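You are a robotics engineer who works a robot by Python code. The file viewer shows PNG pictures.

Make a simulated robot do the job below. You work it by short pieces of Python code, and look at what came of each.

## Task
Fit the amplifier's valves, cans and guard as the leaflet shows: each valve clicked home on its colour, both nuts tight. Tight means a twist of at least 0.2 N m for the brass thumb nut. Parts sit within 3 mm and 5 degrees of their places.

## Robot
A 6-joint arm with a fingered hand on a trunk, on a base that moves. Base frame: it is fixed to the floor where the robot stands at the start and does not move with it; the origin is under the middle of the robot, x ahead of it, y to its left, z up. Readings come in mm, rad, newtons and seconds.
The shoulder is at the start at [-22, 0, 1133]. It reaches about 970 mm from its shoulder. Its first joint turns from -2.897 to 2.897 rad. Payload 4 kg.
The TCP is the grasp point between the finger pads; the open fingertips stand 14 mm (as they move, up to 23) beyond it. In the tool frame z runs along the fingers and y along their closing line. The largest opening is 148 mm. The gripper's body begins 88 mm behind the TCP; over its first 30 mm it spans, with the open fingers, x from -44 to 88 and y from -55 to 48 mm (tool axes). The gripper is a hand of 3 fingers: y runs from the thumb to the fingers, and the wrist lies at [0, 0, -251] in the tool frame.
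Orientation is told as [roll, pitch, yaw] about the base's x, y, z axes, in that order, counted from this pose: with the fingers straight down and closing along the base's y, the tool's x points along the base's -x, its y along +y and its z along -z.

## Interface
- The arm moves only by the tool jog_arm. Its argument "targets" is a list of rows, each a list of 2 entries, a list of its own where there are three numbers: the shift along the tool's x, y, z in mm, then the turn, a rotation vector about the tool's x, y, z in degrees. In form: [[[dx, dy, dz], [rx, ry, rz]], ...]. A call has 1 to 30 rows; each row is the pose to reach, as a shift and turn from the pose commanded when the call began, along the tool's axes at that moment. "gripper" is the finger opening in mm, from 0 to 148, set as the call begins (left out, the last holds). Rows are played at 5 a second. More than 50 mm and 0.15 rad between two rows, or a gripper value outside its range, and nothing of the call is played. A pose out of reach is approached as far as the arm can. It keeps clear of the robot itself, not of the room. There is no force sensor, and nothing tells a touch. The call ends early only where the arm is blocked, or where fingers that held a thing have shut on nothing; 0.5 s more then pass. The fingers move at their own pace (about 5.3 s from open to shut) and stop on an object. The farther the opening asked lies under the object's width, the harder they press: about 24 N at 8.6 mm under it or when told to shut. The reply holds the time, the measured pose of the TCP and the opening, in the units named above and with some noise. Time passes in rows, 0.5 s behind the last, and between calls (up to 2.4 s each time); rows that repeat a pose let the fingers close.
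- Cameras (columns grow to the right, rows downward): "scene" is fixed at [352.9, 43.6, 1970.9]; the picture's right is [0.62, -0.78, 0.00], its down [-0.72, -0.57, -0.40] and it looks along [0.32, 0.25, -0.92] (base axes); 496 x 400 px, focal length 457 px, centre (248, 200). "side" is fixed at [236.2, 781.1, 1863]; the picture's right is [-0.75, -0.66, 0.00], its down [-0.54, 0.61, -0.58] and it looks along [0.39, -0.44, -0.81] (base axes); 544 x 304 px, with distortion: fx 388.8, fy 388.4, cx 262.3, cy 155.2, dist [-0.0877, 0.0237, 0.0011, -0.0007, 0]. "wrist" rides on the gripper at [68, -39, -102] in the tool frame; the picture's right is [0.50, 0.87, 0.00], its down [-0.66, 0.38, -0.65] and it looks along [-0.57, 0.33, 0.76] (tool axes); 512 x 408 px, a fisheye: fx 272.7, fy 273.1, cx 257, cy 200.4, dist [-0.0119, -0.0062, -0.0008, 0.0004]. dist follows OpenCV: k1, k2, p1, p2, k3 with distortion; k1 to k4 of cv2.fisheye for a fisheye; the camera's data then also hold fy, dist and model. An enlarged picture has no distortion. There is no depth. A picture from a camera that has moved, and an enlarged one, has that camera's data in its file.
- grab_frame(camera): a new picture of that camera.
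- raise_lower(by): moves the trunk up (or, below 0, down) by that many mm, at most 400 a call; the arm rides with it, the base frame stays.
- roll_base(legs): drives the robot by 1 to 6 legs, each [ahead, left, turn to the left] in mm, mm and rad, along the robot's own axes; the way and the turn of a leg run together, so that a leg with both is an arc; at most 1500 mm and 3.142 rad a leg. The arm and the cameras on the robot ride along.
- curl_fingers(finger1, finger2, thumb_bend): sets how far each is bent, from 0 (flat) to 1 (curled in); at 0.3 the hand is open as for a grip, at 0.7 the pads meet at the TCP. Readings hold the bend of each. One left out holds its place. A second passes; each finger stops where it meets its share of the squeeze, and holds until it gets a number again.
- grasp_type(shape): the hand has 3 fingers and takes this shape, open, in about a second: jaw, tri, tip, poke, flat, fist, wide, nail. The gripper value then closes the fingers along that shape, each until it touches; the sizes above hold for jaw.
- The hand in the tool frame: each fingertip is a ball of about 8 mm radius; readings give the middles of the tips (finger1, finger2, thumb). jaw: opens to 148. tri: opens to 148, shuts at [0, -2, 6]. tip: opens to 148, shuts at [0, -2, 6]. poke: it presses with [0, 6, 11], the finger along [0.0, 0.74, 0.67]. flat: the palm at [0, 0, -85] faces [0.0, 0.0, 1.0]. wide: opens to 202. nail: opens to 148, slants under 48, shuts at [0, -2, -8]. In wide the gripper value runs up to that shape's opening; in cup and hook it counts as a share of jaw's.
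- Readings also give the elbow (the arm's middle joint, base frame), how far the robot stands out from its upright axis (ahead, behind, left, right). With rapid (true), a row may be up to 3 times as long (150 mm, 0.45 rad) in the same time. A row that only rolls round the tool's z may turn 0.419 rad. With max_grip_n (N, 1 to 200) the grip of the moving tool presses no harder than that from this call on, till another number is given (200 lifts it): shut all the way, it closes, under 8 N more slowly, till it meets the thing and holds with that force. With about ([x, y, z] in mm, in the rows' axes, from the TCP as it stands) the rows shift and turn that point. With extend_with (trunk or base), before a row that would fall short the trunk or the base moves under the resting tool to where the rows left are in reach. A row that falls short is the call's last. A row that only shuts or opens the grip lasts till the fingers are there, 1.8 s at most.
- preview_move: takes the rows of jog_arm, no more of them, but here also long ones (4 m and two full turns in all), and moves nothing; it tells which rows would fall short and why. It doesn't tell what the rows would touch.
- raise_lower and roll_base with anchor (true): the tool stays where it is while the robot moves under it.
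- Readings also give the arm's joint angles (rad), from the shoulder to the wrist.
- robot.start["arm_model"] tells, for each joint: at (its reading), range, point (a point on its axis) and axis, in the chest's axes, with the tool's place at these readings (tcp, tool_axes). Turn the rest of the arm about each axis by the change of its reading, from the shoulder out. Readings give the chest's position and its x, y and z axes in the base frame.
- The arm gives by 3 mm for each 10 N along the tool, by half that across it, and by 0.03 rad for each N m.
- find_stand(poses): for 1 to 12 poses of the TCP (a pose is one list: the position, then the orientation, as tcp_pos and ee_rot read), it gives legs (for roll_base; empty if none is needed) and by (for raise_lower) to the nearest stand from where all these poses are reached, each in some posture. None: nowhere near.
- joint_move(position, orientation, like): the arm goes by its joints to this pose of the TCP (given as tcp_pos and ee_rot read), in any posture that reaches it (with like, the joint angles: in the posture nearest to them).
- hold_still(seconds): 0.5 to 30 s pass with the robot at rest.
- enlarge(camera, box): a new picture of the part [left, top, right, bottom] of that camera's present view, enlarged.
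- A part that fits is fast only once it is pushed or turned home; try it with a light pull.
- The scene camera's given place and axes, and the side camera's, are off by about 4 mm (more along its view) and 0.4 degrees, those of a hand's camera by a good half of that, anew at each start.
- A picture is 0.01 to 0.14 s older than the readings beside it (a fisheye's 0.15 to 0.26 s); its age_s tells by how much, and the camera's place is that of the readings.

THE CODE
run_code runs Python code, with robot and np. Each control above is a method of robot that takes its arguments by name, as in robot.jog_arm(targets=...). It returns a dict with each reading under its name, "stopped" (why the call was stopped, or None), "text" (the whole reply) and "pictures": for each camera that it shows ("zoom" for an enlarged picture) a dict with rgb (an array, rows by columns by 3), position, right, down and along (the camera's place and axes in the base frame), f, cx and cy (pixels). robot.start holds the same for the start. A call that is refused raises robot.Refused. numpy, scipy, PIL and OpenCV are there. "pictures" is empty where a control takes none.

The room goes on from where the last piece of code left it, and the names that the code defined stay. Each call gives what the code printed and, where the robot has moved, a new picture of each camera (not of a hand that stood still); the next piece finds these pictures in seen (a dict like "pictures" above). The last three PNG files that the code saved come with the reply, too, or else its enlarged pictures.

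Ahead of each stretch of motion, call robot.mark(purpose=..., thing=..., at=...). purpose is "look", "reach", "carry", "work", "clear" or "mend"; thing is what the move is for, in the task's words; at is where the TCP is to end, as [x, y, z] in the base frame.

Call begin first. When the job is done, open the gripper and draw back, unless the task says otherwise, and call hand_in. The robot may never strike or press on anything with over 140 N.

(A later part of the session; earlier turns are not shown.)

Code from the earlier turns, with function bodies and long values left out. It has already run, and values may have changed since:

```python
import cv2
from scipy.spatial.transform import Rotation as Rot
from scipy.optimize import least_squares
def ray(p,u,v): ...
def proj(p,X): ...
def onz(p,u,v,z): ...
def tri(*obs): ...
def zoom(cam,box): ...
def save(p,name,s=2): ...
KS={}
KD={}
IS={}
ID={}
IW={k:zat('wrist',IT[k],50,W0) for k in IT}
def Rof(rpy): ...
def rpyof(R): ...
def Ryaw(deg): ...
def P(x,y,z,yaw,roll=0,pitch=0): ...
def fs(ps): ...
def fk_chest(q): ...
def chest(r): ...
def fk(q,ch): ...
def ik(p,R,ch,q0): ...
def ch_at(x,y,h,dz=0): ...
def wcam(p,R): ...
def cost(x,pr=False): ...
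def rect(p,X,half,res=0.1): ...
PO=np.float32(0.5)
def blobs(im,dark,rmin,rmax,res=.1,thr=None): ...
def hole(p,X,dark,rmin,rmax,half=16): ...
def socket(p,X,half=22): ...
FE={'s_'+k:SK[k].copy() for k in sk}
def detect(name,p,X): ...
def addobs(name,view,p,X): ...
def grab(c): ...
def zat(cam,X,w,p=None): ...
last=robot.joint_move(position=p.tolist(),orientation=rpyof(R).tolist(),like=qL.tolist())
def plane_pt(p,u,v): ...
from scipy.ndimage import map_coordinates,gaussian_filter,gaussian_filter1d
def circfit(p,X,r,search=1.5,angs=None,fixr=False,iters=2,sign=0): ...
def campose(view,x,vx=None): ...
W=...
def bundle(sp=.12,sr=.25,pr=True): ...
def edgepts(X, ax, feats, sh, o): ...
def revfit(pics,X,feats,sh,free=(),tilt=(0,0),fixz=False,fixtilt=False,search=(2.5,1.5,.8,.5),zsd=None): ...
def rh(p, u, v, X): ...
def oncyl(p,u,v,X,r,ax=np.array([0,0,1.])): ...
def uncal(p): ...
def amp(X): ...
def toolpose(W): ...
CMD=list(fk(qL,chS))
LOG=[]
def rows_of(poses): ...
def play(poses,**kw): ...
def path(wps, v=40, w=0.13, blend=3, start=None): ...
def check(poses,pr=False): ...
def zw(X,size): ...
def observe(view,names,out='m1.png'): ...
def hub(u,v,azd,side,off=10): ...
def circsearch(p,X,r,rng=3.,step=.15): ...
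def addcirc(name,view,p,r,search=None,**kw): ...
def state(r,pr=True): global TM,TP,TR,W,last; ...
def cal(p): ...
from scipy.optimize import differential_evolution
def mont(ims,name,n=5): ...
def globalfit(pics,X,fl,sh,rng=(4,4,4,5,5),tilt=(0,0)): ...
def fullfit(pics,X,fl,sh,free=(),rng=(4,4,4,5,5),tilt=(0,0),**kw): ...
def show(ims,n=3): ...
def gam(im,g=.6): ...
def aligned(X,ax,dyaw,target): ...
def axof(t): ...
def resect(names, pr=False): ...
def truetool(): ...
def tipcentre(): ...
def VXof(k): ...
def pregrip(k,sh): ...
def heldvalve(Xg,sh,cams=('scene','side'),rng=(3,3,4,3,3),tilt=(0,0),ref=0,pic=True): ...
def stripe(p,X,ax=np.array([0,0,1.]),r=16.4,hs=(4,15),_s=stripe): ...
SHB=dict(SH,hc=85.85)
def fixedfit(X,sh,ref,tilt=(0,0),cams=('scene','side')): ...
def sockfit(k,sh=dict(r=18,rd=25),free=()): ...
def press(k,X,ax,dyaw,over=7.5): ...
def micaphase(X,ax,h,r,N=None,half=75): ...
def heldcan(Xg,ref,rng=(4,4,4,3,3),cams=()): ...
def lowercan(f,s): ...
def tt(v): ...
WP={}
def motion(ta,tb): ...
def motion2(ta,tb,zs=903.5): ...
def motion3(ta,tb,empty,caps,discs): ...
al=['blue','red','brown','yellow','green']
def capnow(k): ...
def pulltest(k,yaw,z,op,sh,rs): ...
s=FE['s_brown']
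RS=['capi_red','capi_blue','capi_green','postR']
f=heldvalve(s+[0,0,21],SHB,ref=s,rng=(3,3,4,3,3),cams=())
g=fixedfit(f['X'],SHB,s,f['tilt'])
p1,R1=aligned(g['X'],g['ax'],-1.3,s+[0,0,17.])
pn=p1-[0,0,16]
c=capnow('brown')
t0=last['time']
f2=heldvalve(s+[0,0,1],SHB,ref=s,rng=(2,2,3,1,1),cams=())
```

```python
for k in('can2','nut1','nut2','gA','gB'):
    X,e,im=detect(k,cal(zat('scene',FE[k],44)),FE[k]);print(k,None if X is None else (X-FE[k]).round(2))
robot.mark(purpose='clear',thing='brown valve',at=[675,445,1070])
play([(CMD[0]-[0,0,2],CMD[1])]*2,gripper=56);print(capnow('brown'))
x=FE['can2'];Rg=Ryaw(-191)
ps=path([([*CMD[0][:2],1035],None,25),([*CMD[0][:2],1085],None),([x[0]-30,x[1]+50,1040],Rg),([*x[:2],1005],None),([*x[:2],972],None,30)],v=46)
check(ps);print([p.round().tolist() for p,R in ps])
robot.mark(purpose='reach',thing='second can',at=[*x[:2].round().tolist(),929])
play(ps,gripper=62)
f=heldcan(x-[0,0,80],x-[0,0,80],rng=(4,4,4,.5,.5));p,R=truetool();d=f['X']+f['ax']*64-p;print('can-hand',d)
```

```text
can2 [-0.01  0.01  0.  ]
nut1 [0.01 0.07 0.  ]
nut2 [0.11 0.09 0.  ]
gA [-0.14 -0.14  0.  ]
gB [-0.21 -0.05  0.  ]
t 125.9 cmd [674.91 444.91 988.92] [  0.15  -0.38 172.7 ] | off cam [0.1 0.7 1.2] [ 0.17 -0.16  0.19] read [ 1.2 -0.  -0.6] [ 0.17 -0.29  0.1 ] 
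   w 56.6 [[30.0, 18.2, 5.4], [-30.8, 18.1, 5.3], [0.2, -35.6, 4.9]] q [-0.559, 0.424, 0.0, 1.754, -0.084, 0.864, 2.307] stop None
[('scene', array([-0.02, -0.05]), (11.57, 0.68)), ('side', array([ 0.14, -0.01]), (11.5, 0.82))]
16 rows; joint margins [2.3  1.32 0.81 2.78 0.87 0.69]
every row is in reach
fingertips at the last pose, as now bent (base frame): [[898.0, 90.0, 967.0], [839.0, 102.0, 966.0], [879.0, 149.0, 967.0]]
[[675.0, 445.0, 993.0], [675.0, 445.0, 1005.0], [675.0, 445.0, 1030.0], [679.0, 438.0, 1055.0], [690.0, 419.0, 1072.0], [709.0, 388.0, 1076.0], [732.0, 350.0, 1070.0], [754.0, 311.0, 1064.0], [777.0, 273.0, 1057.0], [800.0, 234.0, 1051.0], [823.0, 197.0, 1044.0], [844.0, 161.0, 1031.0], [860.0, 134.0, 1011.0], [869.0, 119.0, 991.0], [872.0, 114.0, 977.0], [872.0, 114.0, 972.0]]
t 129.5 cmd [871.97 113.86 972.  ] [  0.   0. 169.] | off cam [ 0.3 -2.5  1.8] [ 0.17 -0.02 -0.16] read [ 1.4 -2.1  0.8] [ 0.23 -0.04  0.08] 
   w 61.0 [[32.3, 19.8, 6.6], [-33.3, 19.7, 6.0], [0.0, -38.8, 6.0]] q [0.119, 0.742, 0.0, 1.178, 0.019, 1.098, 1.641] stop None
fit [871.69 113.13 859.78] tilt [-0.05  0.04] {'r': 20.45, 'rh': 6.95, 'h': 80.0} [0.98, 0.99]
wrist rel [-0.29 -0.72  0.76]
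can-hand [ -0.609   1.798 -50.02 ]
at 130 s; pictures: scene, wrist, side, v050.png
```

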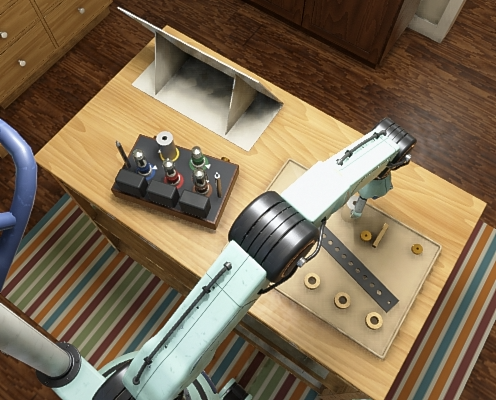

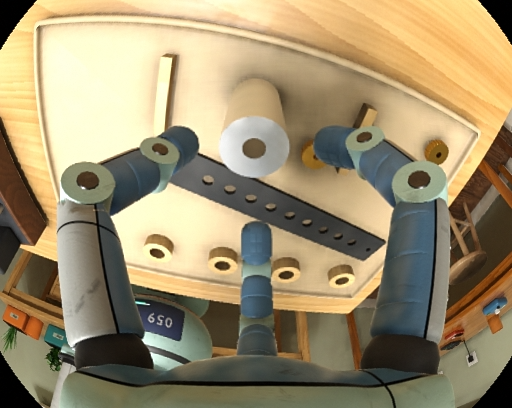

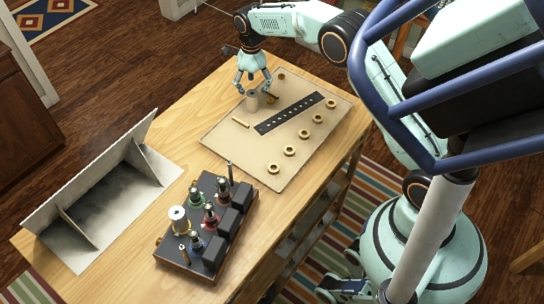

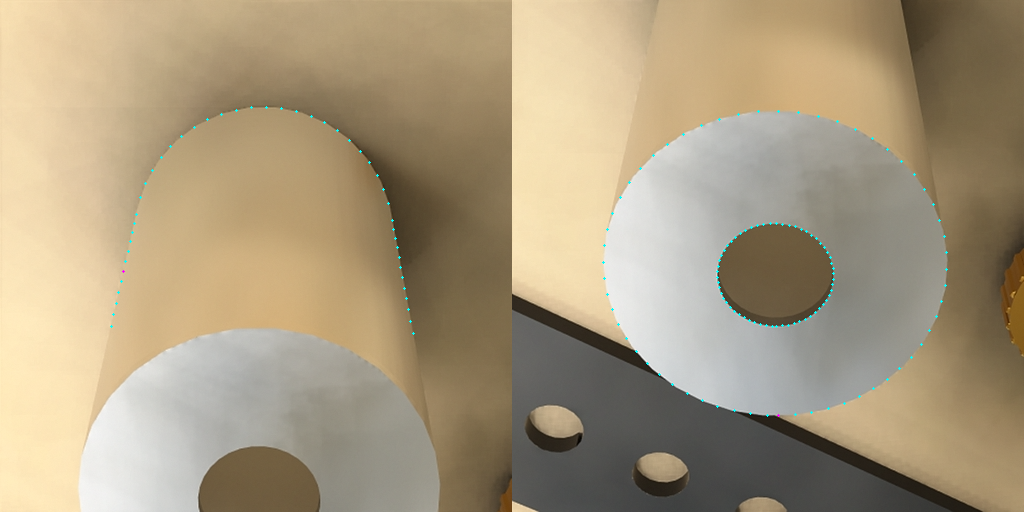

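```python
resect(['can2','nut2','gB'])
GZ={'nut2':cal(zw(FE['nut2']-[0,0,6],45)),'gB':cal(zw(FE['gB'],80)),'mid':cal(zw((FE['gA']*.6+FE['gB']*.4),80))}
play(path([([CMD[0][0]-.4,CMD[0][1]+1.0,929],None)],v=22,blend=2))
f=heldcan(x-[0,0,80],x-[0,0,80],rng=(4,4,4,.5,.5));p,R=truetool();d=f['X']+f['ax']*64-p;print('can-hand',d)
assert min(f['q'])>.6 and np.hypot(*d[:2])<3
play([(CMD[0]+[d[0]*.7,d[1]*.7,0],CMD[1])]*4,gripper=0,max_grip_n=16)
assert 33<last['width']<44
s=FE['s_green'];hg=68.5
ps=path([([*CMD[0][:2],960],None,25),([835,215,1068],None),([s[0],s[1],1068],None),([s[0],s[1],988+hg],None,20)],v=44,blend=3)
check(ps)
robot.mark(purpose='carry',thing='second can',at=[728,504,972])
play(ps)
RS=['capi_red','capi_blue','capi_brown','postR','postL'];resect(RS)
f=heldcan(np.r_[s[:2],988],s,rng=(5,5,4,4,4),cams=('scene','side'))
```

```text
resect [('can2', 0.02), ('nut2', 0.01)] [-0.44 -0.77 -0.    0.42 -0.5   0.07]
t 130.7 cmd [871.57 114.86 929.  ] [  0.   0. 169.] | off cam [ 1.2 -0.1  0.3] [ 0.12 -0.24 -0.12] read [-1.8  1.1 -0.6] [ 0.23 -0.04  0.08] 
   w 61.0 [[32.3, 19.8, 6.6], [-33.3, 19.7, 6.0], [0.0, -38.8, 6.0]] q [0.113, 0.794, 0.0, 1.213, 0.019, 1.011, 1.644] stop None
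fit [874.05 114.08 859.66] tilt [-0.28  0.02] {'r': 20.45, 'rh': 6.95, 'h': 80.0} [0.98, 0.99]
wrist rel [2.08 0.23 0.65]
can-hand [ 1.    -0.64  -5.681]
t 132.9 cmd [872.27 114.41 929.  ] [  0.   0. 169.] | off cam [ 0.  -1.8 -0.5] [ 0.17 -0.02  0.01] read [-1.1 -0.7 -0.6] [ 0.23 -0.04  0.08] 
   w 36.1 [[21.8, 12.4, 6.6], [-24.9, 13.5, 5.1], [0.2, -24.0, 4.6]] q [0.115, 0.796, 0.0, 1.21, 0.021, 1.012, 1.642] stop None
16 rows; joint margins [2.26 1.27 1.15 2.79 0.83 0.6 ]
every row is in reach
fingertips at the last pose, as now bent (base frame): [[747.0, 487.0, 1051.0], [702.0, 495.0, 1052.0], [733.0, 527.0, 1052.0]]
t 136.6 cmd [ 728.48  503.64 1056.5 ] [  0.   0. 169.] | off cam [-1.  -0.3  1.2] [ 0.1  -0.07  0.01] read [-0.5 -0.6 -0.2] [ 0.11 -0.02  0.08] 
   w 35.6 [[21.7, 12.1, 6.3], [-22.8, 13.5, 4.7], [0.0, -24.2, 6.4]] q [-0.602, 0.527, 0.0, 1.36, -0.075, 1.152, 2.398] stop None
resect [('capi_red', 1.44), ('postR', 0.11), ('postL', 0.25)] [ 0.82 -0.99 -1.09  1.51 -4.13 -5.18]
fit [728.06 503.17 990.15] tilt [-0.45 -0.48] {'r': 20.45, 'rh': 6.95, 'h': 80.0} [0.74, 0.97]
wrist rel [-0.42 -0.47 71.6 ]
fit [727.15 501.65 987.9 ] tilt [-0.31 -0.17] {'r': 20.45, 'rh': 6.95, 'h': 80.0} [0.78, 0.87]
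fixed rel [-1.32 -1.99 69.35]
at 137 s; pictures: scene, wrist, side, v051.png, v052.png
```

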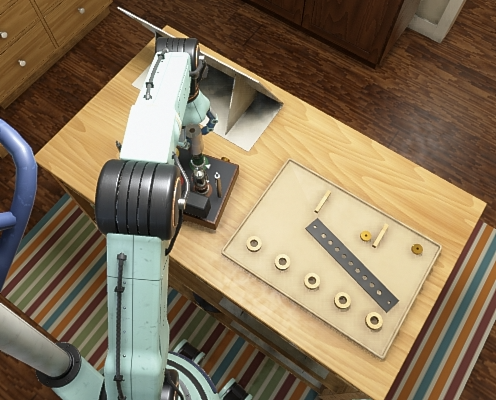

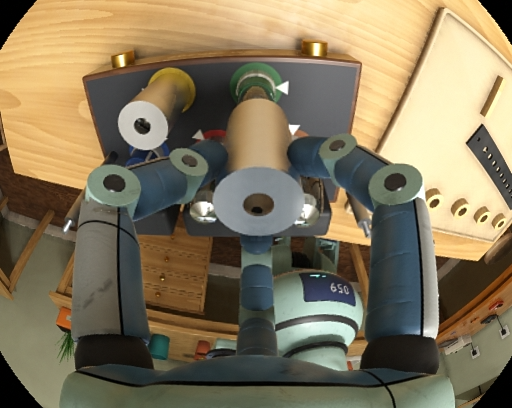

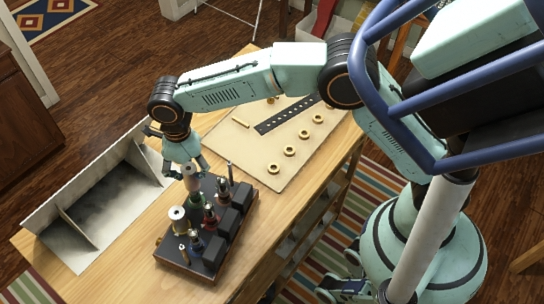

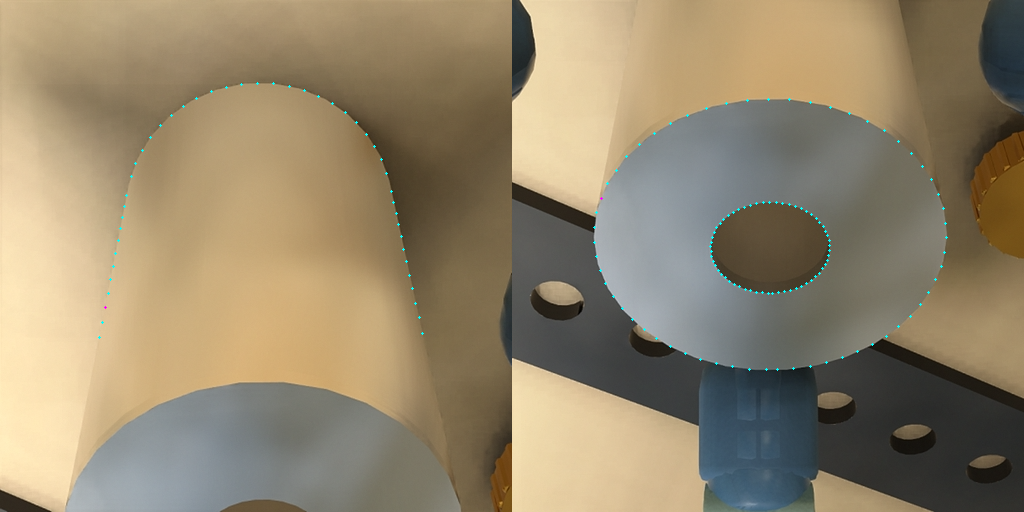

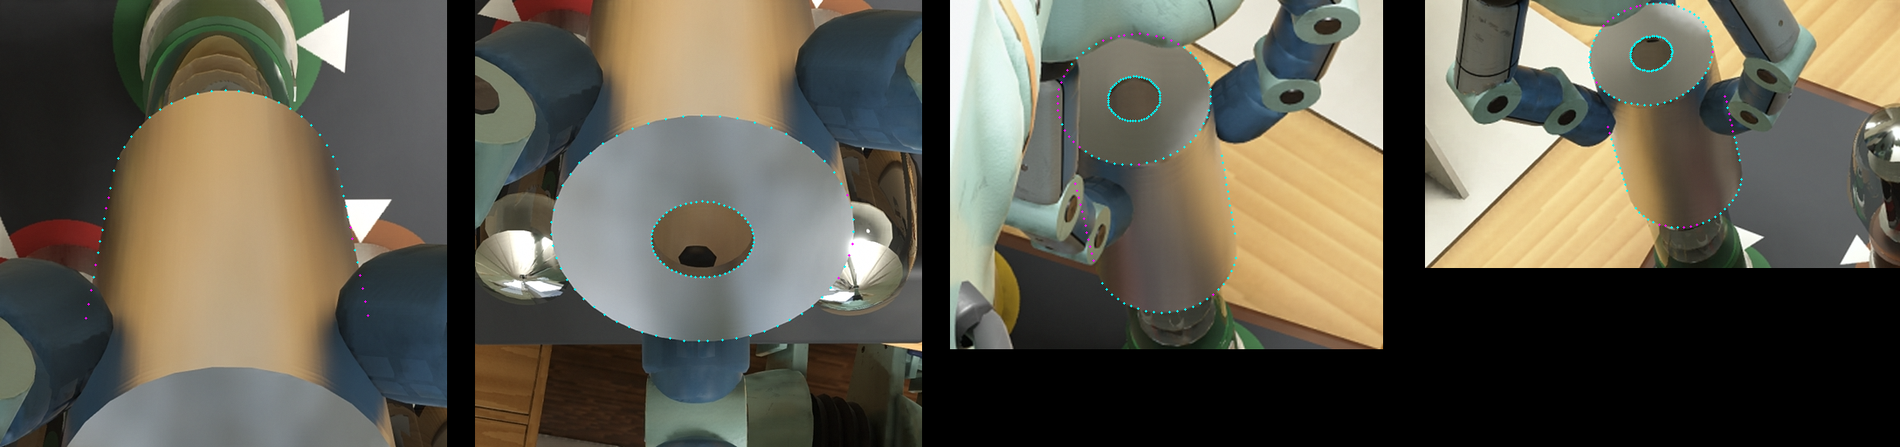

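```python
f['X']=f['g']['X'].copy()
pn=lowercan(f,s)
f=heldcan(s-[0,0,13],s,rng=(2,2,6,2,2),cams=('scene','side'))
```

```text
t 139.2 cmd [730.17 505.83 968.09] [  0.22  -0.27 169.  ] | off cam [1.4 0.7 2.8] [ 0.07 -0.09 -0.02] read [ 0.  -0.8  2.7] [0.06 0.06 0.02] 
   w 36.2 [[22.1, 13.0, 5.2], [-22.8, 13.5, 4.7], [-0.2, -23.1, 5.4]] q [-0.593, 0.637, 0.0, 1.428, -0.082, 0.981, 2.403] stop None
fit [729.96 505.4  904.12] tilt [-0.08 -0.  ] {'r': 20.45, 'rh': 6.95, 'h': 80.0} [0.79, 0.99]
wrist rel [  1.48   1.76 -14.42]
fit [727.83 503.82 902.98] tilt [ 0.03 -0.03] {'r': 20.45, 'rh': 6.95, 'h': 80.0} [0.7, 0.78]
fixed rel [ -0.64   0.18 -15.56]
at 139 s; pictures: scene, wrist, side, v053.png
```

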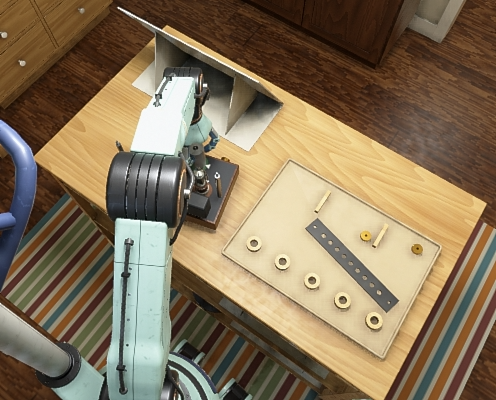

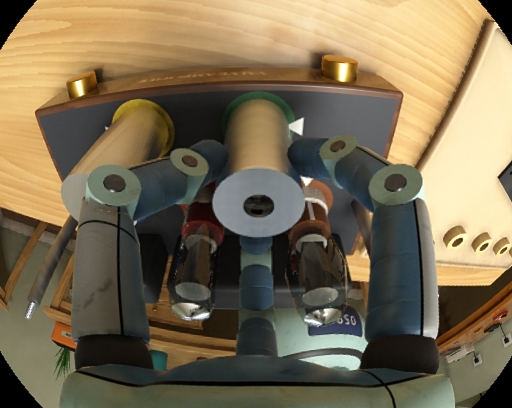

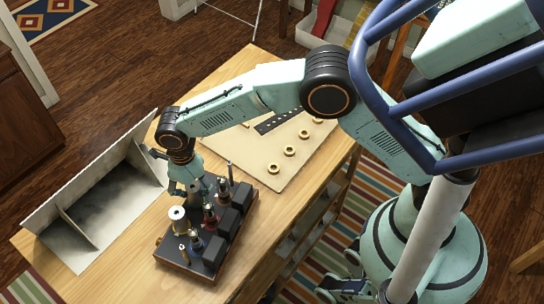

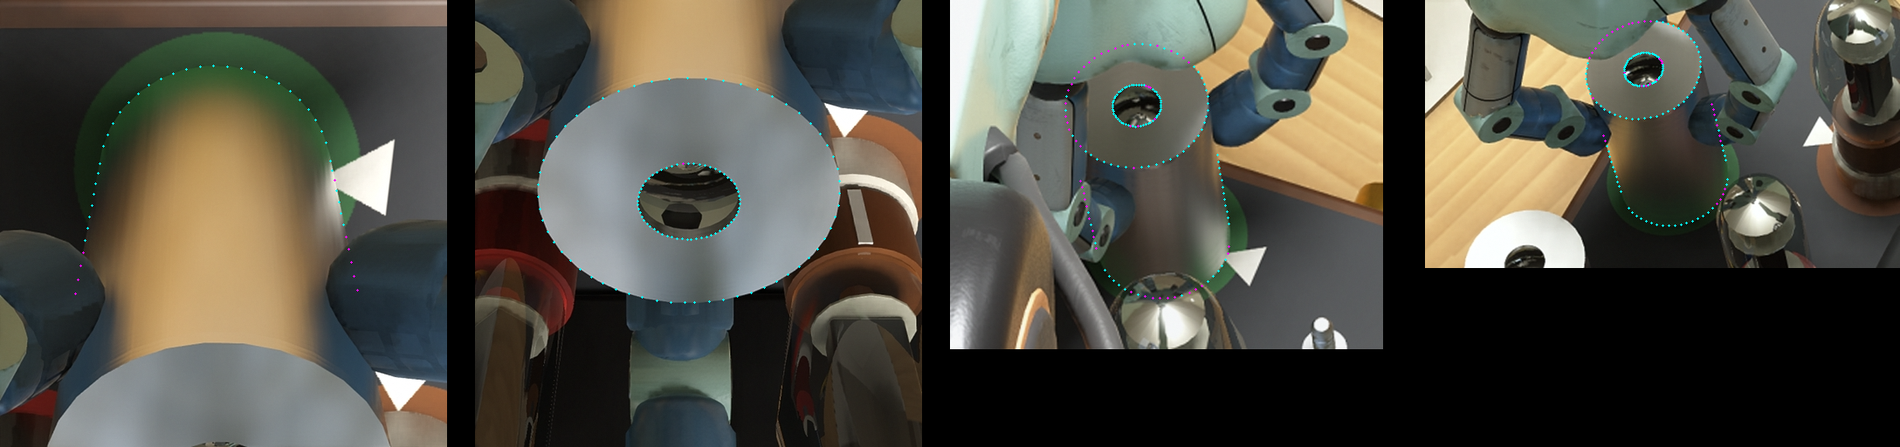

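```python
c1=tri((cal(IS['gA']),270,123),(cal(ID['gA']),731-544,452-307));c2=tri((cal(IS['gA']),161.5,613-400),(cal(ID['gA']),802-544,523-307));c3=tri((cal(IS['gB']),341,194),(cal(ID['gB']),1345-1088,417-307))
print(c1,c2,c3,np.linalg.norm(c1[0]-c2[0]),np.linalg.norm(c1[0]-c3[0]))
print('hole pitch',np.linalg.norm(FE['gA']-FE['gB']),'post pitch',np.linalg.norm(FE['postL']-FE['postR']))
dg=FE['gA']-FE['gB'];print('guard dir',np.degrees(np.arctan2(dg[1],dg[0])))
print('thickness',rh(ID['gA'],803-544,531-307,c2[0]))
print('hole',circfit(cal(ID['gA']),FE['gA']+[0,0,2],3.8,.6)[:2],circfit(GZ['gB'],FE['gB']+[0,0,2],3.8,.8)[:2])
PF=[('c','r',0,110),('s','r',-25,-2)]
for k in('postL','postR'):
    h=fullfit([KS[k],KD[k]],FE[k]-[0,0,15],[PF]*2,dict(r=6.5),rng=(.3,.3,5,.01,.01),free=('r',),fixtilt=True);print(k,h['X']-FE[k])
show([gam(GZ[k]['rgb'],.8) for k in GZ])
Xn=FE['nut2'];print('nut top r',circfit(GZ['nut2'],Xn,13,1.5)[:2])
show([cv2.resize(IW['nut1']['rgb'][160:300,190:330],None,fx=5,fy=5,interpolation=cv2.INTER_CUBIC)])
```

```text
(array([813.006, 173.285, 863.721]), [0.1, 0.1]) (array([769.889, 181.722, 865.022]), [0.1, 0.1]) (array([ 759.362, -105.461,  863.736]), [0.1, 0.1]) 43.954220155535644 283.86073437986414
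hole pitch 256.37871541068216 post pitch 256.18006458079765
guard dir 79.11838383805879
thickness (0.3, 860.5)
hole (array([789.484, 163.024, 863.043]), (3.51, 0.7)) (array([739.755, -88.45 , 862.991]), (3.51, 0.99))
fit [ 606.87  641.57 1015.08] tilt [-0.01  0.  ] {'r': 6.01} [0.93, 0.92]
postL [ -0.039  -0.026 -14.022]
fit [ 690.36  399.4  1015.07] tilt [-0.01 -0.  ] {'r': 6.02} [0.95, 0.93]
postR [ -0.008   0.006 -14.021]
nut top r (array([897.647, -72.582, 873.074]), (13.01, 0.64))
at 139 s; pictures: v054.png, v055.png
```

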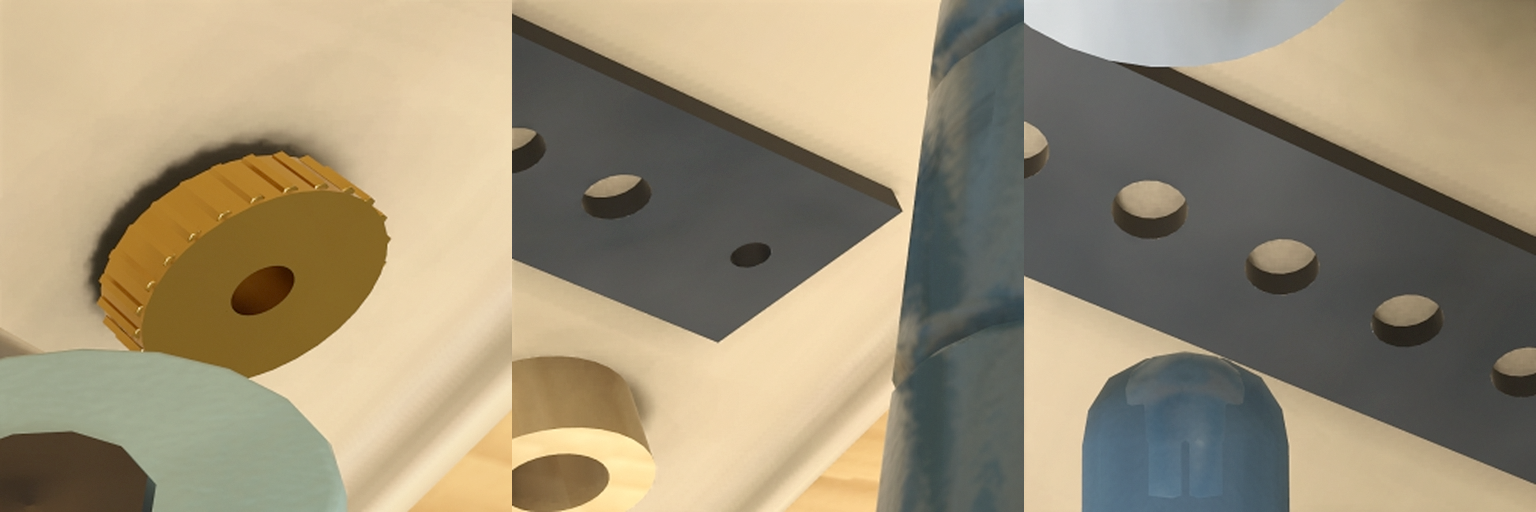

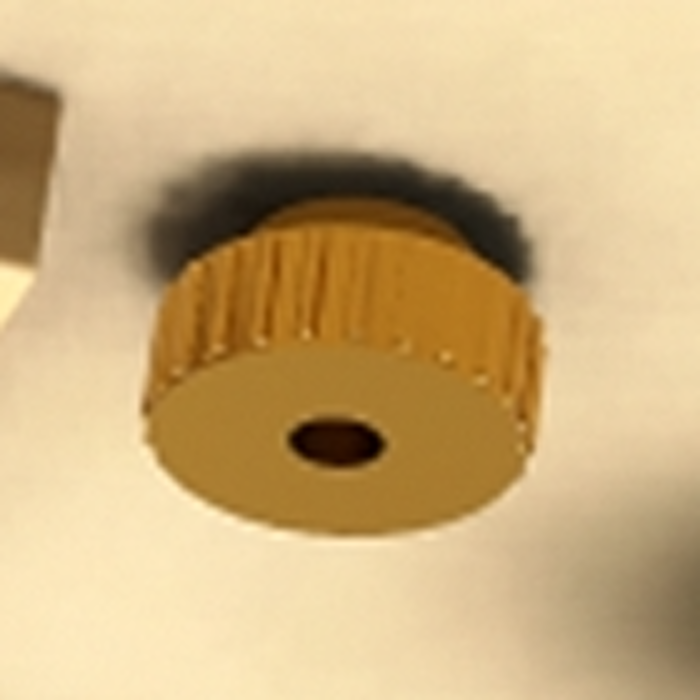

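```python
robot.mark(purpose='clear',thing='second can',at=[735,490,1065])
play([(CMD[0]+[-.5,-1,2.5],CMD[1])]*2,gripper=54)
play(path([([*CMD[0][:2],1015],None,22),([742,478,1068],Ryaw(-185),35)],blend=2))
GC=(FE['gA']+FE['gB'])/2;Rg=Ryaw(-100.9);tg=GC+Rg[:,1]*9.8
robot.mark(purpose='reach',thing='guard',at=[*tg[:2].round().tolist(),868])
state(robot.grasp_type(shape='nail'))
ps=path([([765,330,1062],Ryaw(-155)),([*tg[:2],950],Rg),([*tg[:2],892],None,25)],v=44)
check(ps);play(ps,gripper=74)
```

```text
t 140.1 cmd [729.67 504.83 970.59] [  0.22  -0.27 169.  ] | off cam [ 0.9 -0.8 -0.8] [ 0.03  0.12 -0.04] read [ 0.  -1.7 -1.4] [-0.04  0.14 -0.03] 
   w 55.1 [[30.2, 16.7, 5.6], [-31.1, 17.4, 4.7], [1.2, -34.9, 5.7]] q [-0.592, 0.634, 0.0, 1.433, -0.082, 0.981, 2.402] stop None
t 141.7 cmd [ 742.  478. 1068.] [  0.   0. 175.] | off cam [-0.5 -1.3 -0.2] [ 0.21 -0.13  0.04] read [-0.7 -1.7  0.3] [ 0.1  -0.12 -0.02] 
   w 55.7 [[29.8, 18.7, 5.8], [-30.0, 18.0, 5.1], [1.2, -34.9, 5.7]] q [-0.552, 0.506, 0.0, 1.354, -0.068, 1.173, 2.236] stop None
t 142.6 cmd [ 742.  478. 1068.] [  0.   0. 175.] | off cam [-0.5 -1.2 -0.4] [ 0.16 -0.12  0.02] read [-0.7 -1.6  0. ] [ 0.1  -0.12 -0.02] 
   w 141.0 [[69.8, 39.8, 6.4], [-70.2, 41.4, 7.0], [0.6, -80.4, 7.2]] q [-0.553, 0.508, 0.0, 1.353, -0.068, 1.173, 2.238] stop None
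17 rows; joint margins [2.32 1.4  0.9  2.79 0.84 0.79]
every row is in reach
fingertips at the last pose, as now bent (base frame): [[828.0, 97.0, 885.0], [801.0, -41.0, 886.0], [694.0, 51.0, 886.0]]
t 146.6 cmd [774.45  35.7  892.  ] [   0.     0.  -100.9] | off cam [0.4 0.8 0.8] [ 0.16 -0.04 -0.09] read [-1.  -0.5  0.5] [ 0.12  0.03 -0.06] 
   w 73.5 [[37.5, 22.1, 5.9], [-38.9, 23.4, 5.7], [-0.1, -45.3, 6.2]] q [0.276, 0.663, 0.0, 1.618, 0.052, 0.742, -0.117] stop None
at 147 s; pictures: scene, wrist, side
```

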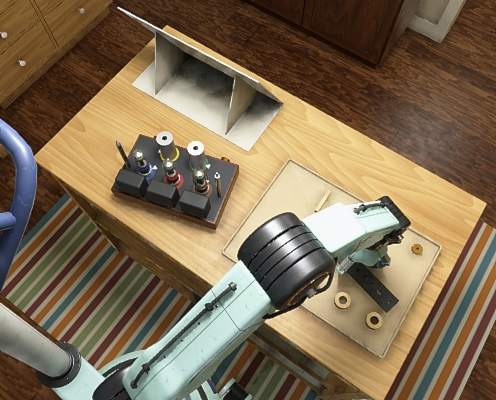

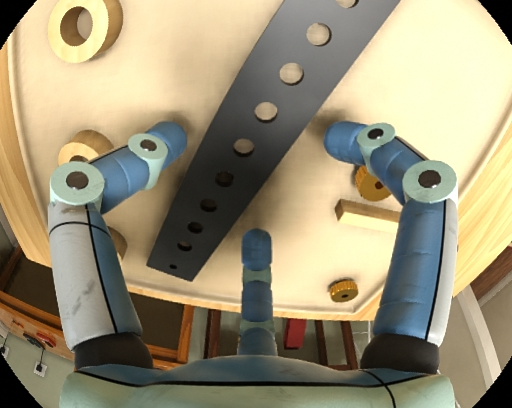

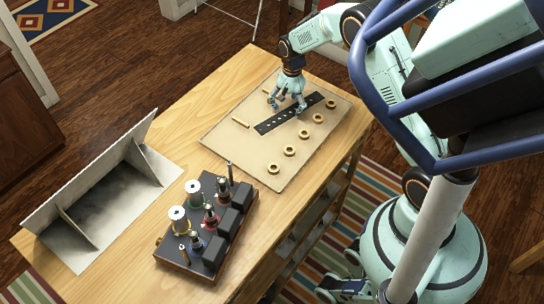

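```python
ug=dg/np.linalg.norm(dg);ug[2]=0
print([round(float((onz(cal(W),u,v,863)-GC)@ug),1) for u,v in((318.5,34),(291,74),(266,112),(244,148),(225,179),(208,205.5),(195,227),(184,246))])
def guardpts(o_local,pitch):
    P_=[];T_=[]
    for sy in(1,-1):
        for z in([0,-4] if o_local[1]*sy>26 else [0]):
            for x in np.arange(-140,141,4.): P_.append([x,22*sy,z]);T_.append([1,0,0])
        for z in([0,-4] if o_local[0]*sy>146 else [0]):
            for y in np.arange(-20,21,3.): P_.append([142*sy,y,z]);T_.append([0,1,0])
    for cx,r in[(i*pitch,6.) for i in range(-4,5)]+[(-128,3.5),(128,3.5)]:
        for a in np.radians(np.arange(0,360,15)):
            P_.append([cx+r*np.cos(a),r*np.sin(a),0]);T_.append([-np.sin(a),np.cos(a),0])
            b=np.array([cx+r*np.cos(a),r*np.sin(a),-4]);t=b+(o_local-b)*4/(o_local[2]+4)
            if np.hypot(t[0]-cx,t[1])<r-.7: P_.append(b);T_.append([-np.sin(a),np.cos(a),0])
    return np.array(P_,float),np.array(T_,float)
def guardfit(pics,X,R,rng=(3,3,3,1.5,1.5,1.5),glob=True,prior=.003):
    pics=[cal(p) for p in pics];D=[]
    for p in pics:
        P_,T_=guardpts(R.T@(p['position']-X),PITCH);Pw=X+P_@R.T;uv=proj(p,Pw);H,W_=p['rgb'].shape[:2];dep=(Pw-p['position'])@p['along']
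        ok=(uv[:,0]>8)&(uv[:,0]<W_-8)&(uv[:,1]>8)&(uv[:,1]<H-8)&(dep>0);sc=p['f']/np.median(dep[ok])
        lg=np.log(p['rgb'].astype(float)+12);sg=max(1,.35*sc);gy,gx=np.gradient(gaussian_filter(lg,(sg,sg,0)),axis=(0,1))
        D.append((p,P_[ok],T_[ok],sc,gaussian_filter(lg,(.9,.9,0)),gx*sg,gy*sg))
    pose=lambda x:(X+x[:3],R@Rot.from_rotvec(np.radians(x[3:])).as_matrix())
    def pn_(p,P_,T_,x):
        X_,R_=pose(x);Pw=X_+P_@R_.T;uv=proj(p,Pw);t=proj(p,Pw+.1*T_@R_.T)-uv;t/=np.linalg.norm(t,axis=1)[:,None];return uv,t
    def score(x):
        s=0
        for p,P_,T_,sc,im,gx,gy in D:
            uv,t=pn_(p,P_,T_,x);u=np.clip(uv[:,0].astype(int),0,gx.shape[1]-1);v=np.clip(uv[:,1].astype(int),0,gx.shape[0]-1)
            s+=np.sqrt(np.linalg.norm(gx[v,u]*t[:,1:2]-gy[v,u]*t[:,0:1],axis=1)).sum()
        return -s
    x=differential_evolution(score,[(-r,r) for r in rng],popsize=10,maxiter=60,tol=1e-3,polish=False,seed=1).x if glob else np.zeros(6)
    for sr in(1.,.7,.45):
        M=[]
        for p,P_,T_,sc,im,gx,gy in D:
            uv,t=pn_(p,P_,T_,x);n=np.stack([-t[:,1],t[:,0]],1);ss=np.arange(-sr*sc-1,sr*sc+1,.25);Q=uv[:,None]+n[:,None]*ss[None,:,None]-PO
            pr=sum(np.stack([map_coordinates(im[...,c],[Q[...,1]+k*t[:,1:2],Q[...,0]+k*t[:,0:1]],order=1,mode='nearest') for c in range(3)],2) for k in(-1.5,0,1.5))/3
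            g=np.linalg.norm(gaussian_filter1d(pr,2,axis=1,order=1,mode='nearest'),axis=2)*4;j=g.argmax(1);w=(j>1)&(j<len(ss)-2)&(g.max(1)>.03)
            M.append((uv+n*ss[j][:,None],n,w/sc))
        def raw(x):
            X_,R_=pose(x);return [((proj(d[0],X_+d[1]@R_.T)-m[0])*m[1]).sum(1)*m[2] for d,m in zip(D,M)]
        def f(x):
            rs=np.concatenate(raw(x));c=max(.08,sr/6);return np.r_[np.sign(rs)*c*np.sqrt(np.log1p((rs/c)**2)),x*prior]
        x=least_squares(f,x).x
    X_,R_=pose(x);ims=[];q=[]
    for d,m,e in zip(D,M,raw(x)):
        im=gam(d[0]['rgb'],.7);good=(abs(e)<.2)&(m[2]>0);q.append(round(float(good.mean()),2))
        for u,gd in zip(proj(d[0],X_+d[1]@R_.T),good): cv2.circle(im,(int(round(u[0]-.5)),int(round(u[1]-.5))),1,(0,255,255) if gd else (255,0,255),-1)
        ims.append(im)
    print('guard',X_.round(2),'yaw,pitch,roll',Rot.from_matrix(R_).as_euler('ZYX',degrees=True).round(2),q)
    return dict(X=X_,R=R_,ims=ims,q=q)
PITCH=23.
Rz=lambda d:Rot.from_euler('z',d,degrees=True).as_matrix()
def wristguard(X,R,**kw):
    g=guardfit([zw(X+R[:,0]*t,75) for t in(55,0,-60,-118)],X,R,**kw);p,Rt=truetool()
    g['Xt']=Rt.T@(g['X']-p);g['Rt']=Rt.T@g['R'];print('in tool',g['Xt'].round(2),Rot.from_matrix(g['Rt']@np.diag([1,-1,-1])).as_rotvec(degrees=True).round(2));show(g['ims'],4);return g
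gw=wristguard(GC+[0,0,2],Rz(79.1))
p,R=truetool();show([gam(zw(p+R@np.array(t),36)['rgb']) for t in last['fingertips']]+[zat('side',p,60)],4)
```

```text
[73.1, 48.5, 24.5, -0.2, -24.7, -49.6, -73.3, -98.2]
guard [766.46  39.4  866.66] yaw,pitch,roll [79.11 -0.01  1.08] [0.39, 0.38, 0.37, 0.44]
in tool [ 1.22 -8.75 26.15] [ 1.09 -0.16 -0.11]
at 147 s; pictures: v056.png, v057.png
```

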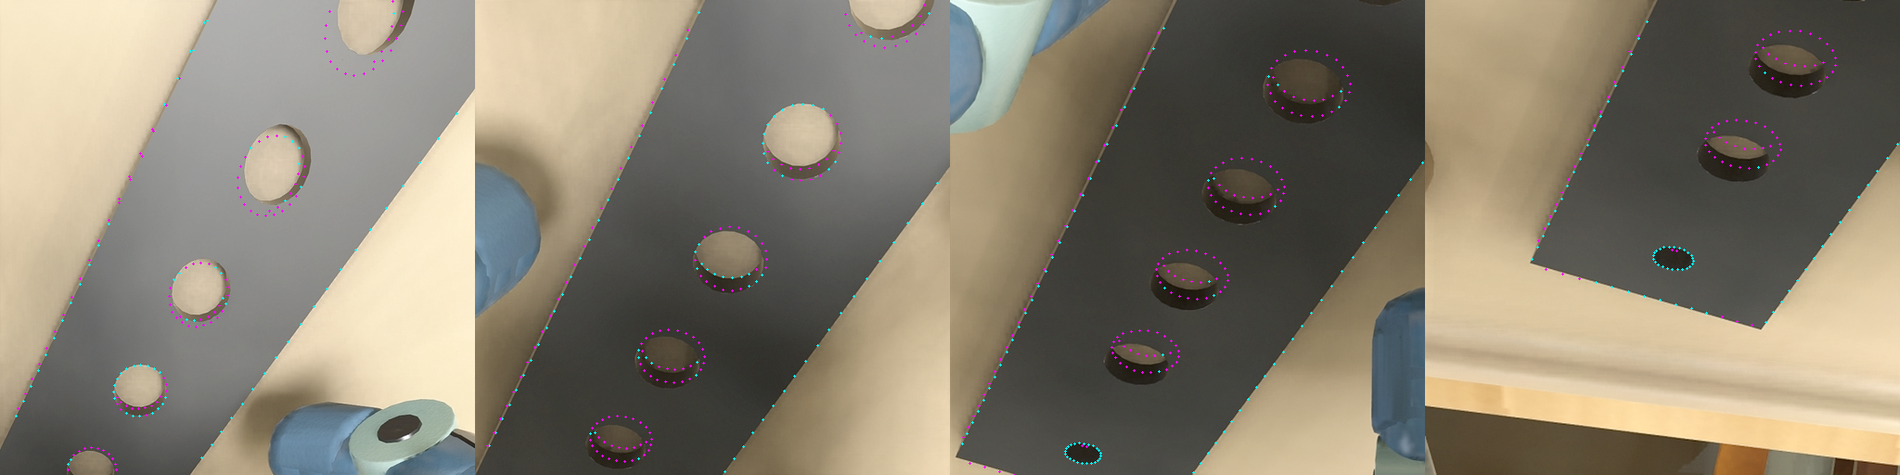

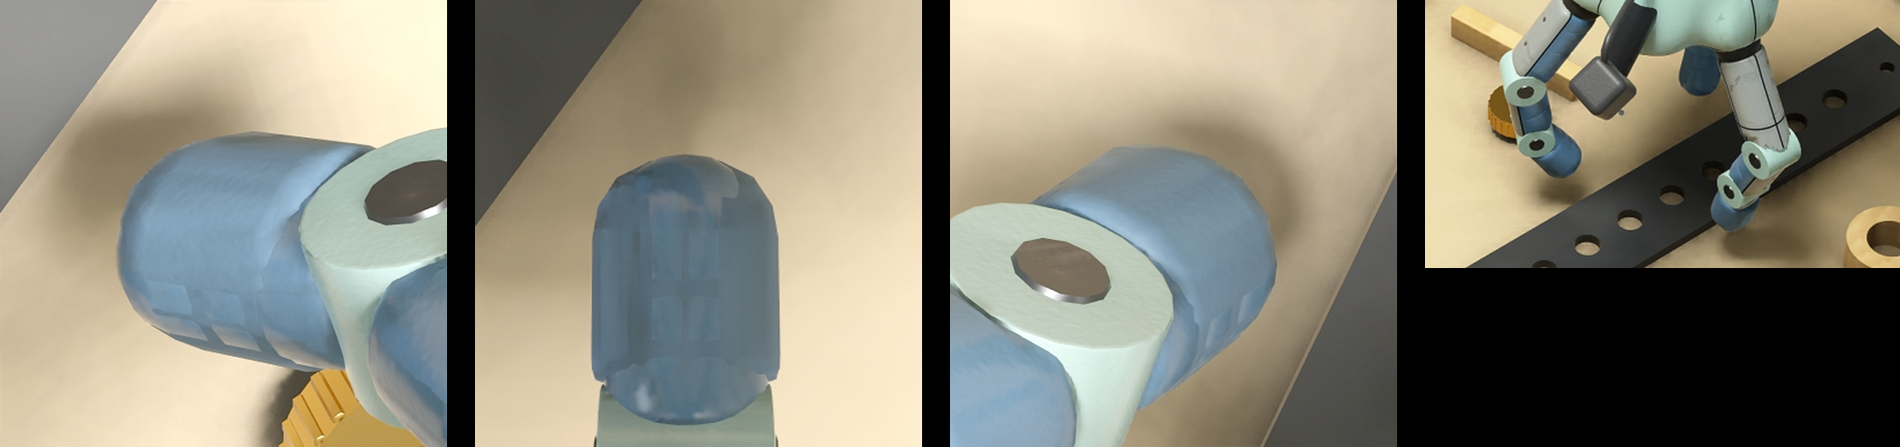

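```python
vs=[]
for k,t in(('gA',97),('gA',73),('gB',-97),('gB',-73)):
    X,e,_=hole(cal(IS[k]),GC+ug*t,False,3.5,7,12);vs.append((X-GC)@ug)
print(vs);PITCH=(vs[0]-vs[2]+vs[1]-vs[3])/14;print(PITCH)
gw=wristguard(GC+[0,0,2],Rz(79.1))
gf=guardfit([zat('side',GC+ug*90,70),zat('scene',GC-ug*90,70)],GC+[0,0,2],Rz(79.1),glob=False);show(gf['ims'])
```

```text
[np.float64(96.01424919584342), np.float64(72.10400743039352), np.float64(-96.1572512856595), np.float64(-72.16335979029336)]
24.031347693013554
guard [766.35  38.24 865.86] yaw,pitch,roll [79.11  0.   -0.14] [0.66, 0.62, 0.65, 0.69]
in tool [ 0.06 -8.64 26.94] [-0.13 -0.17 -0.11]
guard [764.89  38.02 863.78] yaw,pitch,roll [79.11 -0.05  0.04] [0.43, 0.54]
at 147 s; pictures: v058.png, v059.png
```

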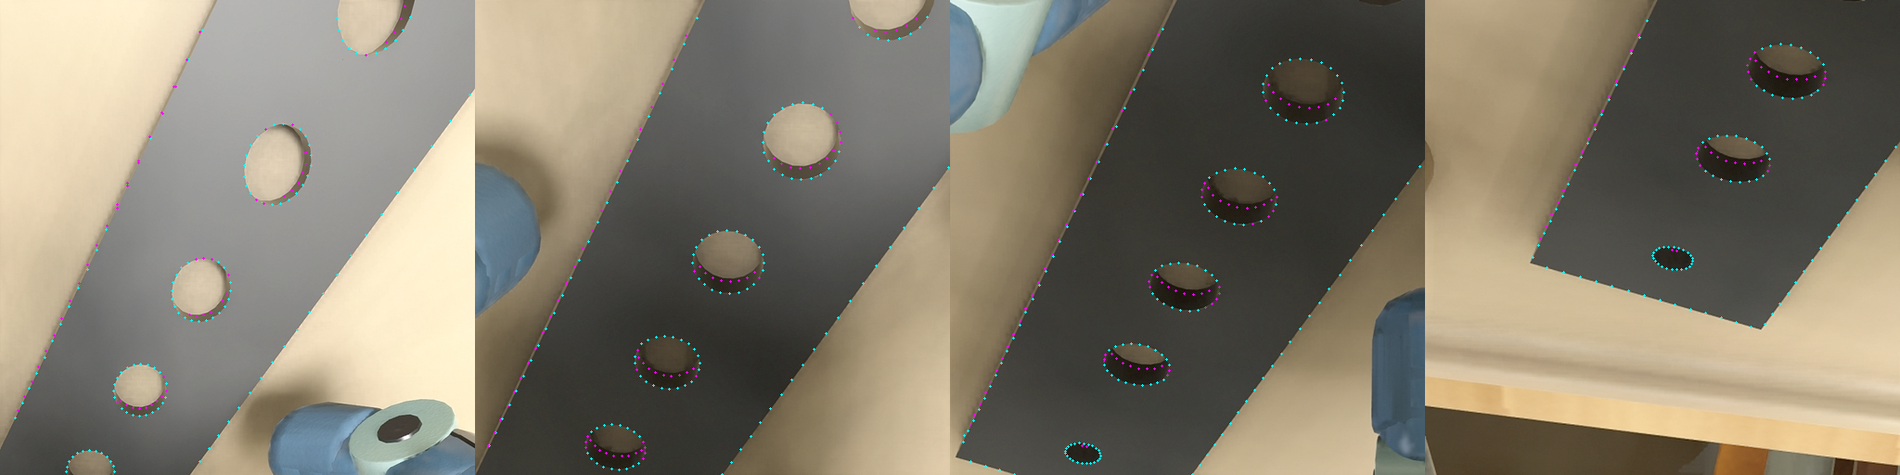

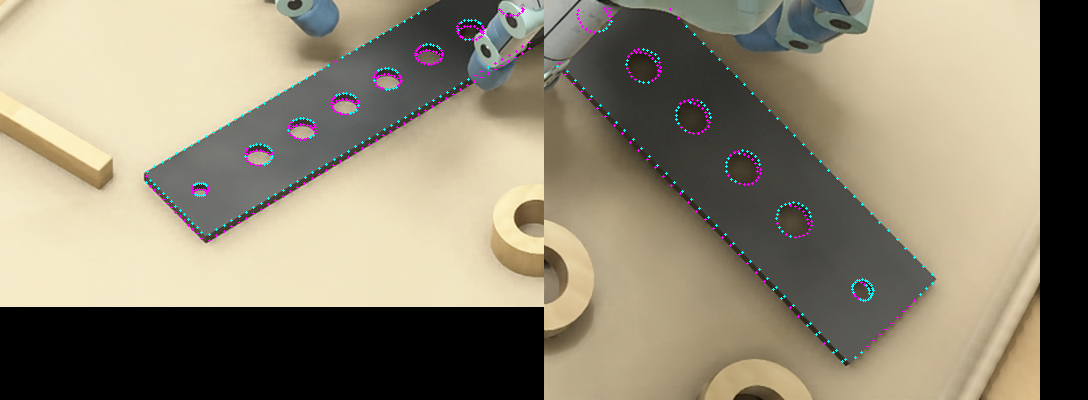

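```python
PITCH=24.
def guardpts(o_local,pitch):
    P_=[];T_=[];TH=5
    for sy in(1,-1):
        for z in([0,-TH] if o_local[1]*sy>26 else [0]):
            for x in np.arange(-140,141,4.): P_.append([x,22*sy,z]);T_.append([1,0,0])
        for z in([0,-TH] if o_local[0]*sy>146 else [0]):
            for y in np.arange(-20,21,3.): P_.append([142*sy,y,z]);T_.append([0,1,0])
    for cx,r in[(i*pitch,5.97) for i in range(-4,5)]+[(-128,3.5),(128,3.5)]:
        for a in np.radians(np.arange(0,360,15)):
            P_.append([cx+r*np.cos(a),r*np.sin(a),0]);T_.append([-np.sin(a),np.cos(a),0])
            b=np.array([cx+r*np.cos(a),r*np.sin(a),-TH]);t=b+(o_local-b)*TH/(o_local[2]+TH)
            if np.hypot(t[0]-cx,t[1])<r-.7: P_.append(b);T_.append([-np.sin(a),np.cos(a),0])
    return np.array(P_,float),np.array(T_,float)
pg=CMD[0]+Rg[:,1]*1.0;pg[2]=872.0
play(path([(pg,None)],v=7,blend=1.5))
play([tuple(CMD)]*3,gripper=0,max_grip_n=12)
gw=wristguard(GC+[0,0,3],Rz(79.1),rng=(3,3,3,4,3,3));print(last['text'])
```

```text
t 147.9 cmd [775.43  35.51 872.  ] [   0.     0.  -100.9] | off cam [-1.   0.4  2. ] [ 0.14  0.06 -0.02] read [0.3 0.7 2. ] [ 0.1  -0.08 -0.06] 
   w 73.5 [[37.5, 22.1, 5.9], [-38.9, 23.4, 5.7], [-0.1, -45.3, 6.2]] q [0.274, 0.698, 0.0, 1.613, 0.054, 0.71, -0.117] stop None
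t 151.2 cmd [775.43  35.51 872.  ] [   0.     0.  -100.9] | off cam [-1.1  0.4  1.8] [ 0.18  0.09 -0.03] read [0.2 0.7 1.8] [ 0.1  -0.08 -0.06] 
   w 0.1 [[7.3, 3.3, -5.5], [-6.1, 3.3, -6.0], [0.3, -8.3, -7.0]] q [0.274, 0.7, 0.0, 1.613, 0.054, 0.71, -0.117] stop None
guard [763.97  37.55 865.58] yaw,pitch,roll [79.2  -0.04  0.26] [0.77, 0.52, 0.64, 0.73]
in tool [ -0.38 -10.49   8.27] [ 0.14 -0.12 -0.13]
time: 151.2
tcp_pos: [775.6, 36.2, 873.8]
ee_rot: [0.001, 0.002, -1.762]
width: 0.1
shape: nail
bend: [0.74, 0.74, 0.64]
fingertips: [[7.3, 3.3, -5.5], [-6.1, 3.3, -6.0], [0.3, -8.3, -7.0]]
joint angles: [0.274, 0.7, 0.0, 1.613, 0.054, 0.71, -0.117]
elbow: [531.2, 109.3, 1361.0]
joints allow a turn about the tool's z of: [3.142, -2.793]
trunk travel left (down, up): [-282.0, 35.0]
robot x, y, heading: [264.4, 180.2, 0.01]
stands out: [568.0, 272.0, 336.0, 260.0]
chest position: [212.3, 181.5, 1137.2]
chest axes: [[0.9923, 0.0045, -0.1241], [-0.0046, 1.0, 0.0], [0.1241, 0.0006, 0.9923]]
at 151 s; pictures: scene, wrist, side, v060.png
```

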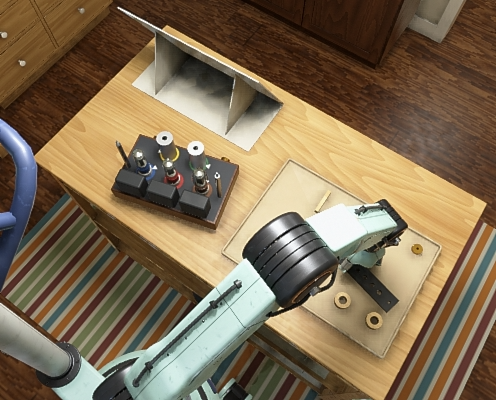

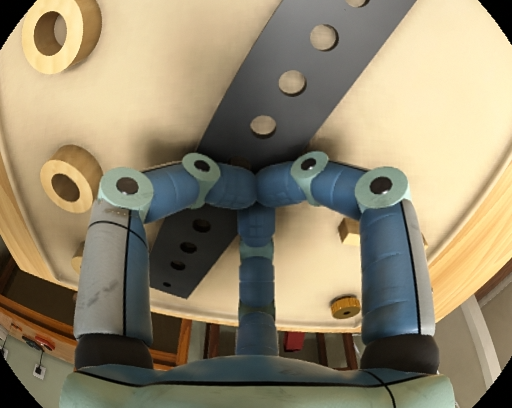

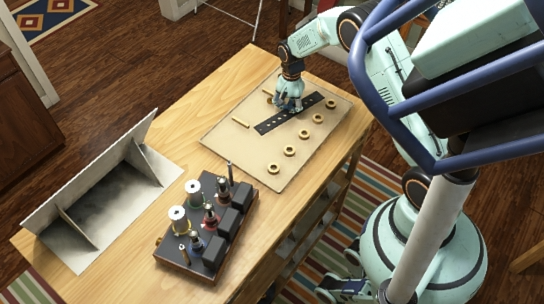

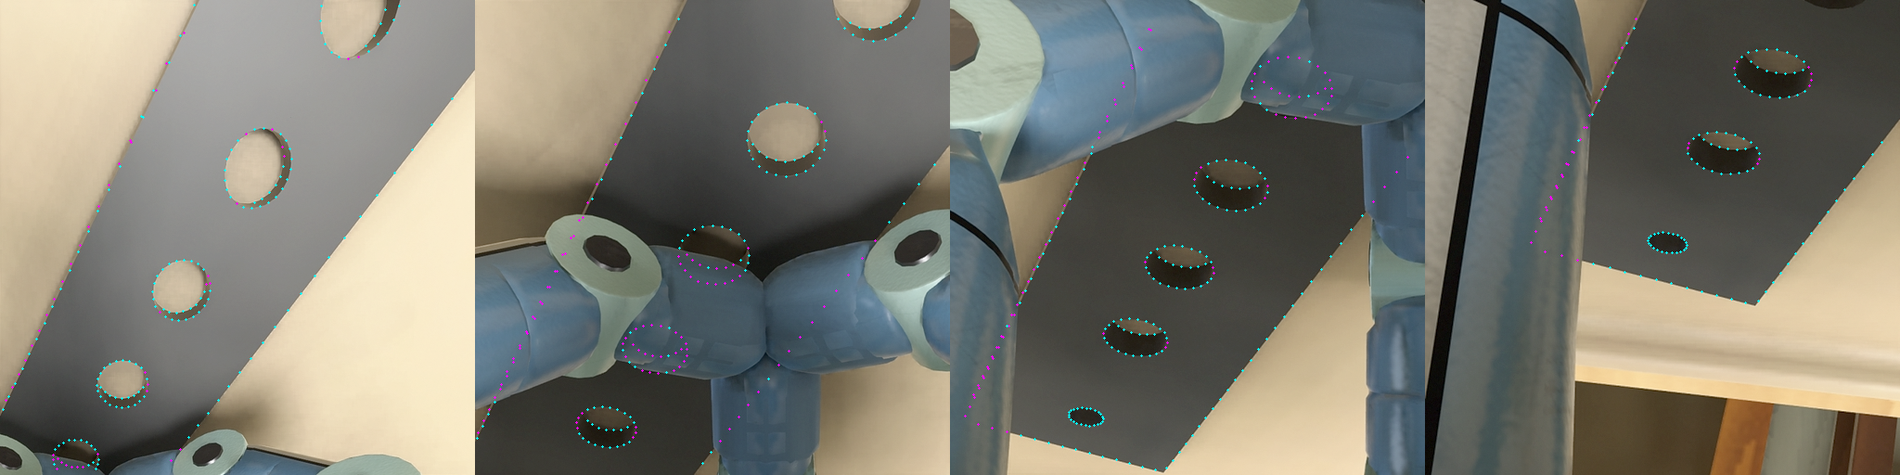

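```python
robot.mark(purpose='mend',thing='guard',at=pg.round().tolist())
play(path([(pg+[0,0,12],None)],v=8,blend=1))
state(robot.grasp_type(shape='jaw'))
play([tuple(CMD)]*2,gripper=72)
print(last['text'])
```

```text
t 152.3 cmd [775.43  35.51 884.  ] [   0.     0.  -100.9] | off cam [-0.1  1.   0.9] [ 0.19 -0.03 -0.1 ] read [0.1 0.8 0.4] [ 0.1  -0.08 -0.06] 
   w 0.1 [[7.3, 3.3, -5.5], [-6.1, 3.3, -6.0], [0.3, -8.3, -7.0]] q [0.276, 0.679, 0.0, 1.611, 0.054, 0.731, -0.117] stop None
t 153.2 cmd [775.43  35.51 884.  ] [   0.     0.  -100.9] | off cam [-0.1  1.2  0.7] [ 0.19 -0.03 -0.09] read [-0.   0.9  0.2] [ 0.1  -0.08 -0.06] 
   w 137.2 [[67.3, 37.9, 7.9], [-66.9, 39.2, 8.3], [0.4, -76.7, 6.6]] q [0.274, 0.681, 0.0, 1.611, 0.054, 0.731, -0.117] stop None
t 155.6 cmd [775.43  35.51 884.  ] [   0.     0.  -100.9] | off cam [-0.1  1.2  0.7] [ 0.19 -0.03 -0.09] read [-0.   0.9  0.2] [ 0.1  -0.08 -0.06] 
   w 72.2 [[36.3, 20.8, 6.1], [-37.8, 20.8, 6.1], [-0.2, -43.8, 6.0]] q [0.274, 0.681, 0.0, 1.611, 0.054, 0.731, -0.117] stop None
time: 155.6
tcp_pos: [775.4, 36.4, 884.2]
ee_rot: [0.001, 0.002, -1.762]
width: 72.2
shape: jaw
bend: [0.51, 0.51, 0.5]
fingertips: [[36.3, 20.8, 6.1], [-37.8, 20.8, 6.1], [-0.2, -43.8, 6.0]]
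joint angles: [0.274, 0.681, 0.0, 1.611, 0.054, 0.731, -0.117]
elbow: [527.4, 112.3, 1367.9]
joints allow a turn about the tool's z of: [3.142, -2.793]
trunk travel left (down, up): [-282.0, 35.0]
robot x, y, heading: [264.4, 180.2, 0.01]
stands out: [569.0, 272.0, 336.0, 260.0]
chest position: [212.3, 181.5, 1137.2]
chest axes: [[0.9923, 0.0045, -0.1241], [-0.0046, 1.0, 0.0], [0.1241, 0.0006, 0.9923]]
at 156 s; pictures: scene, wrist, side
```

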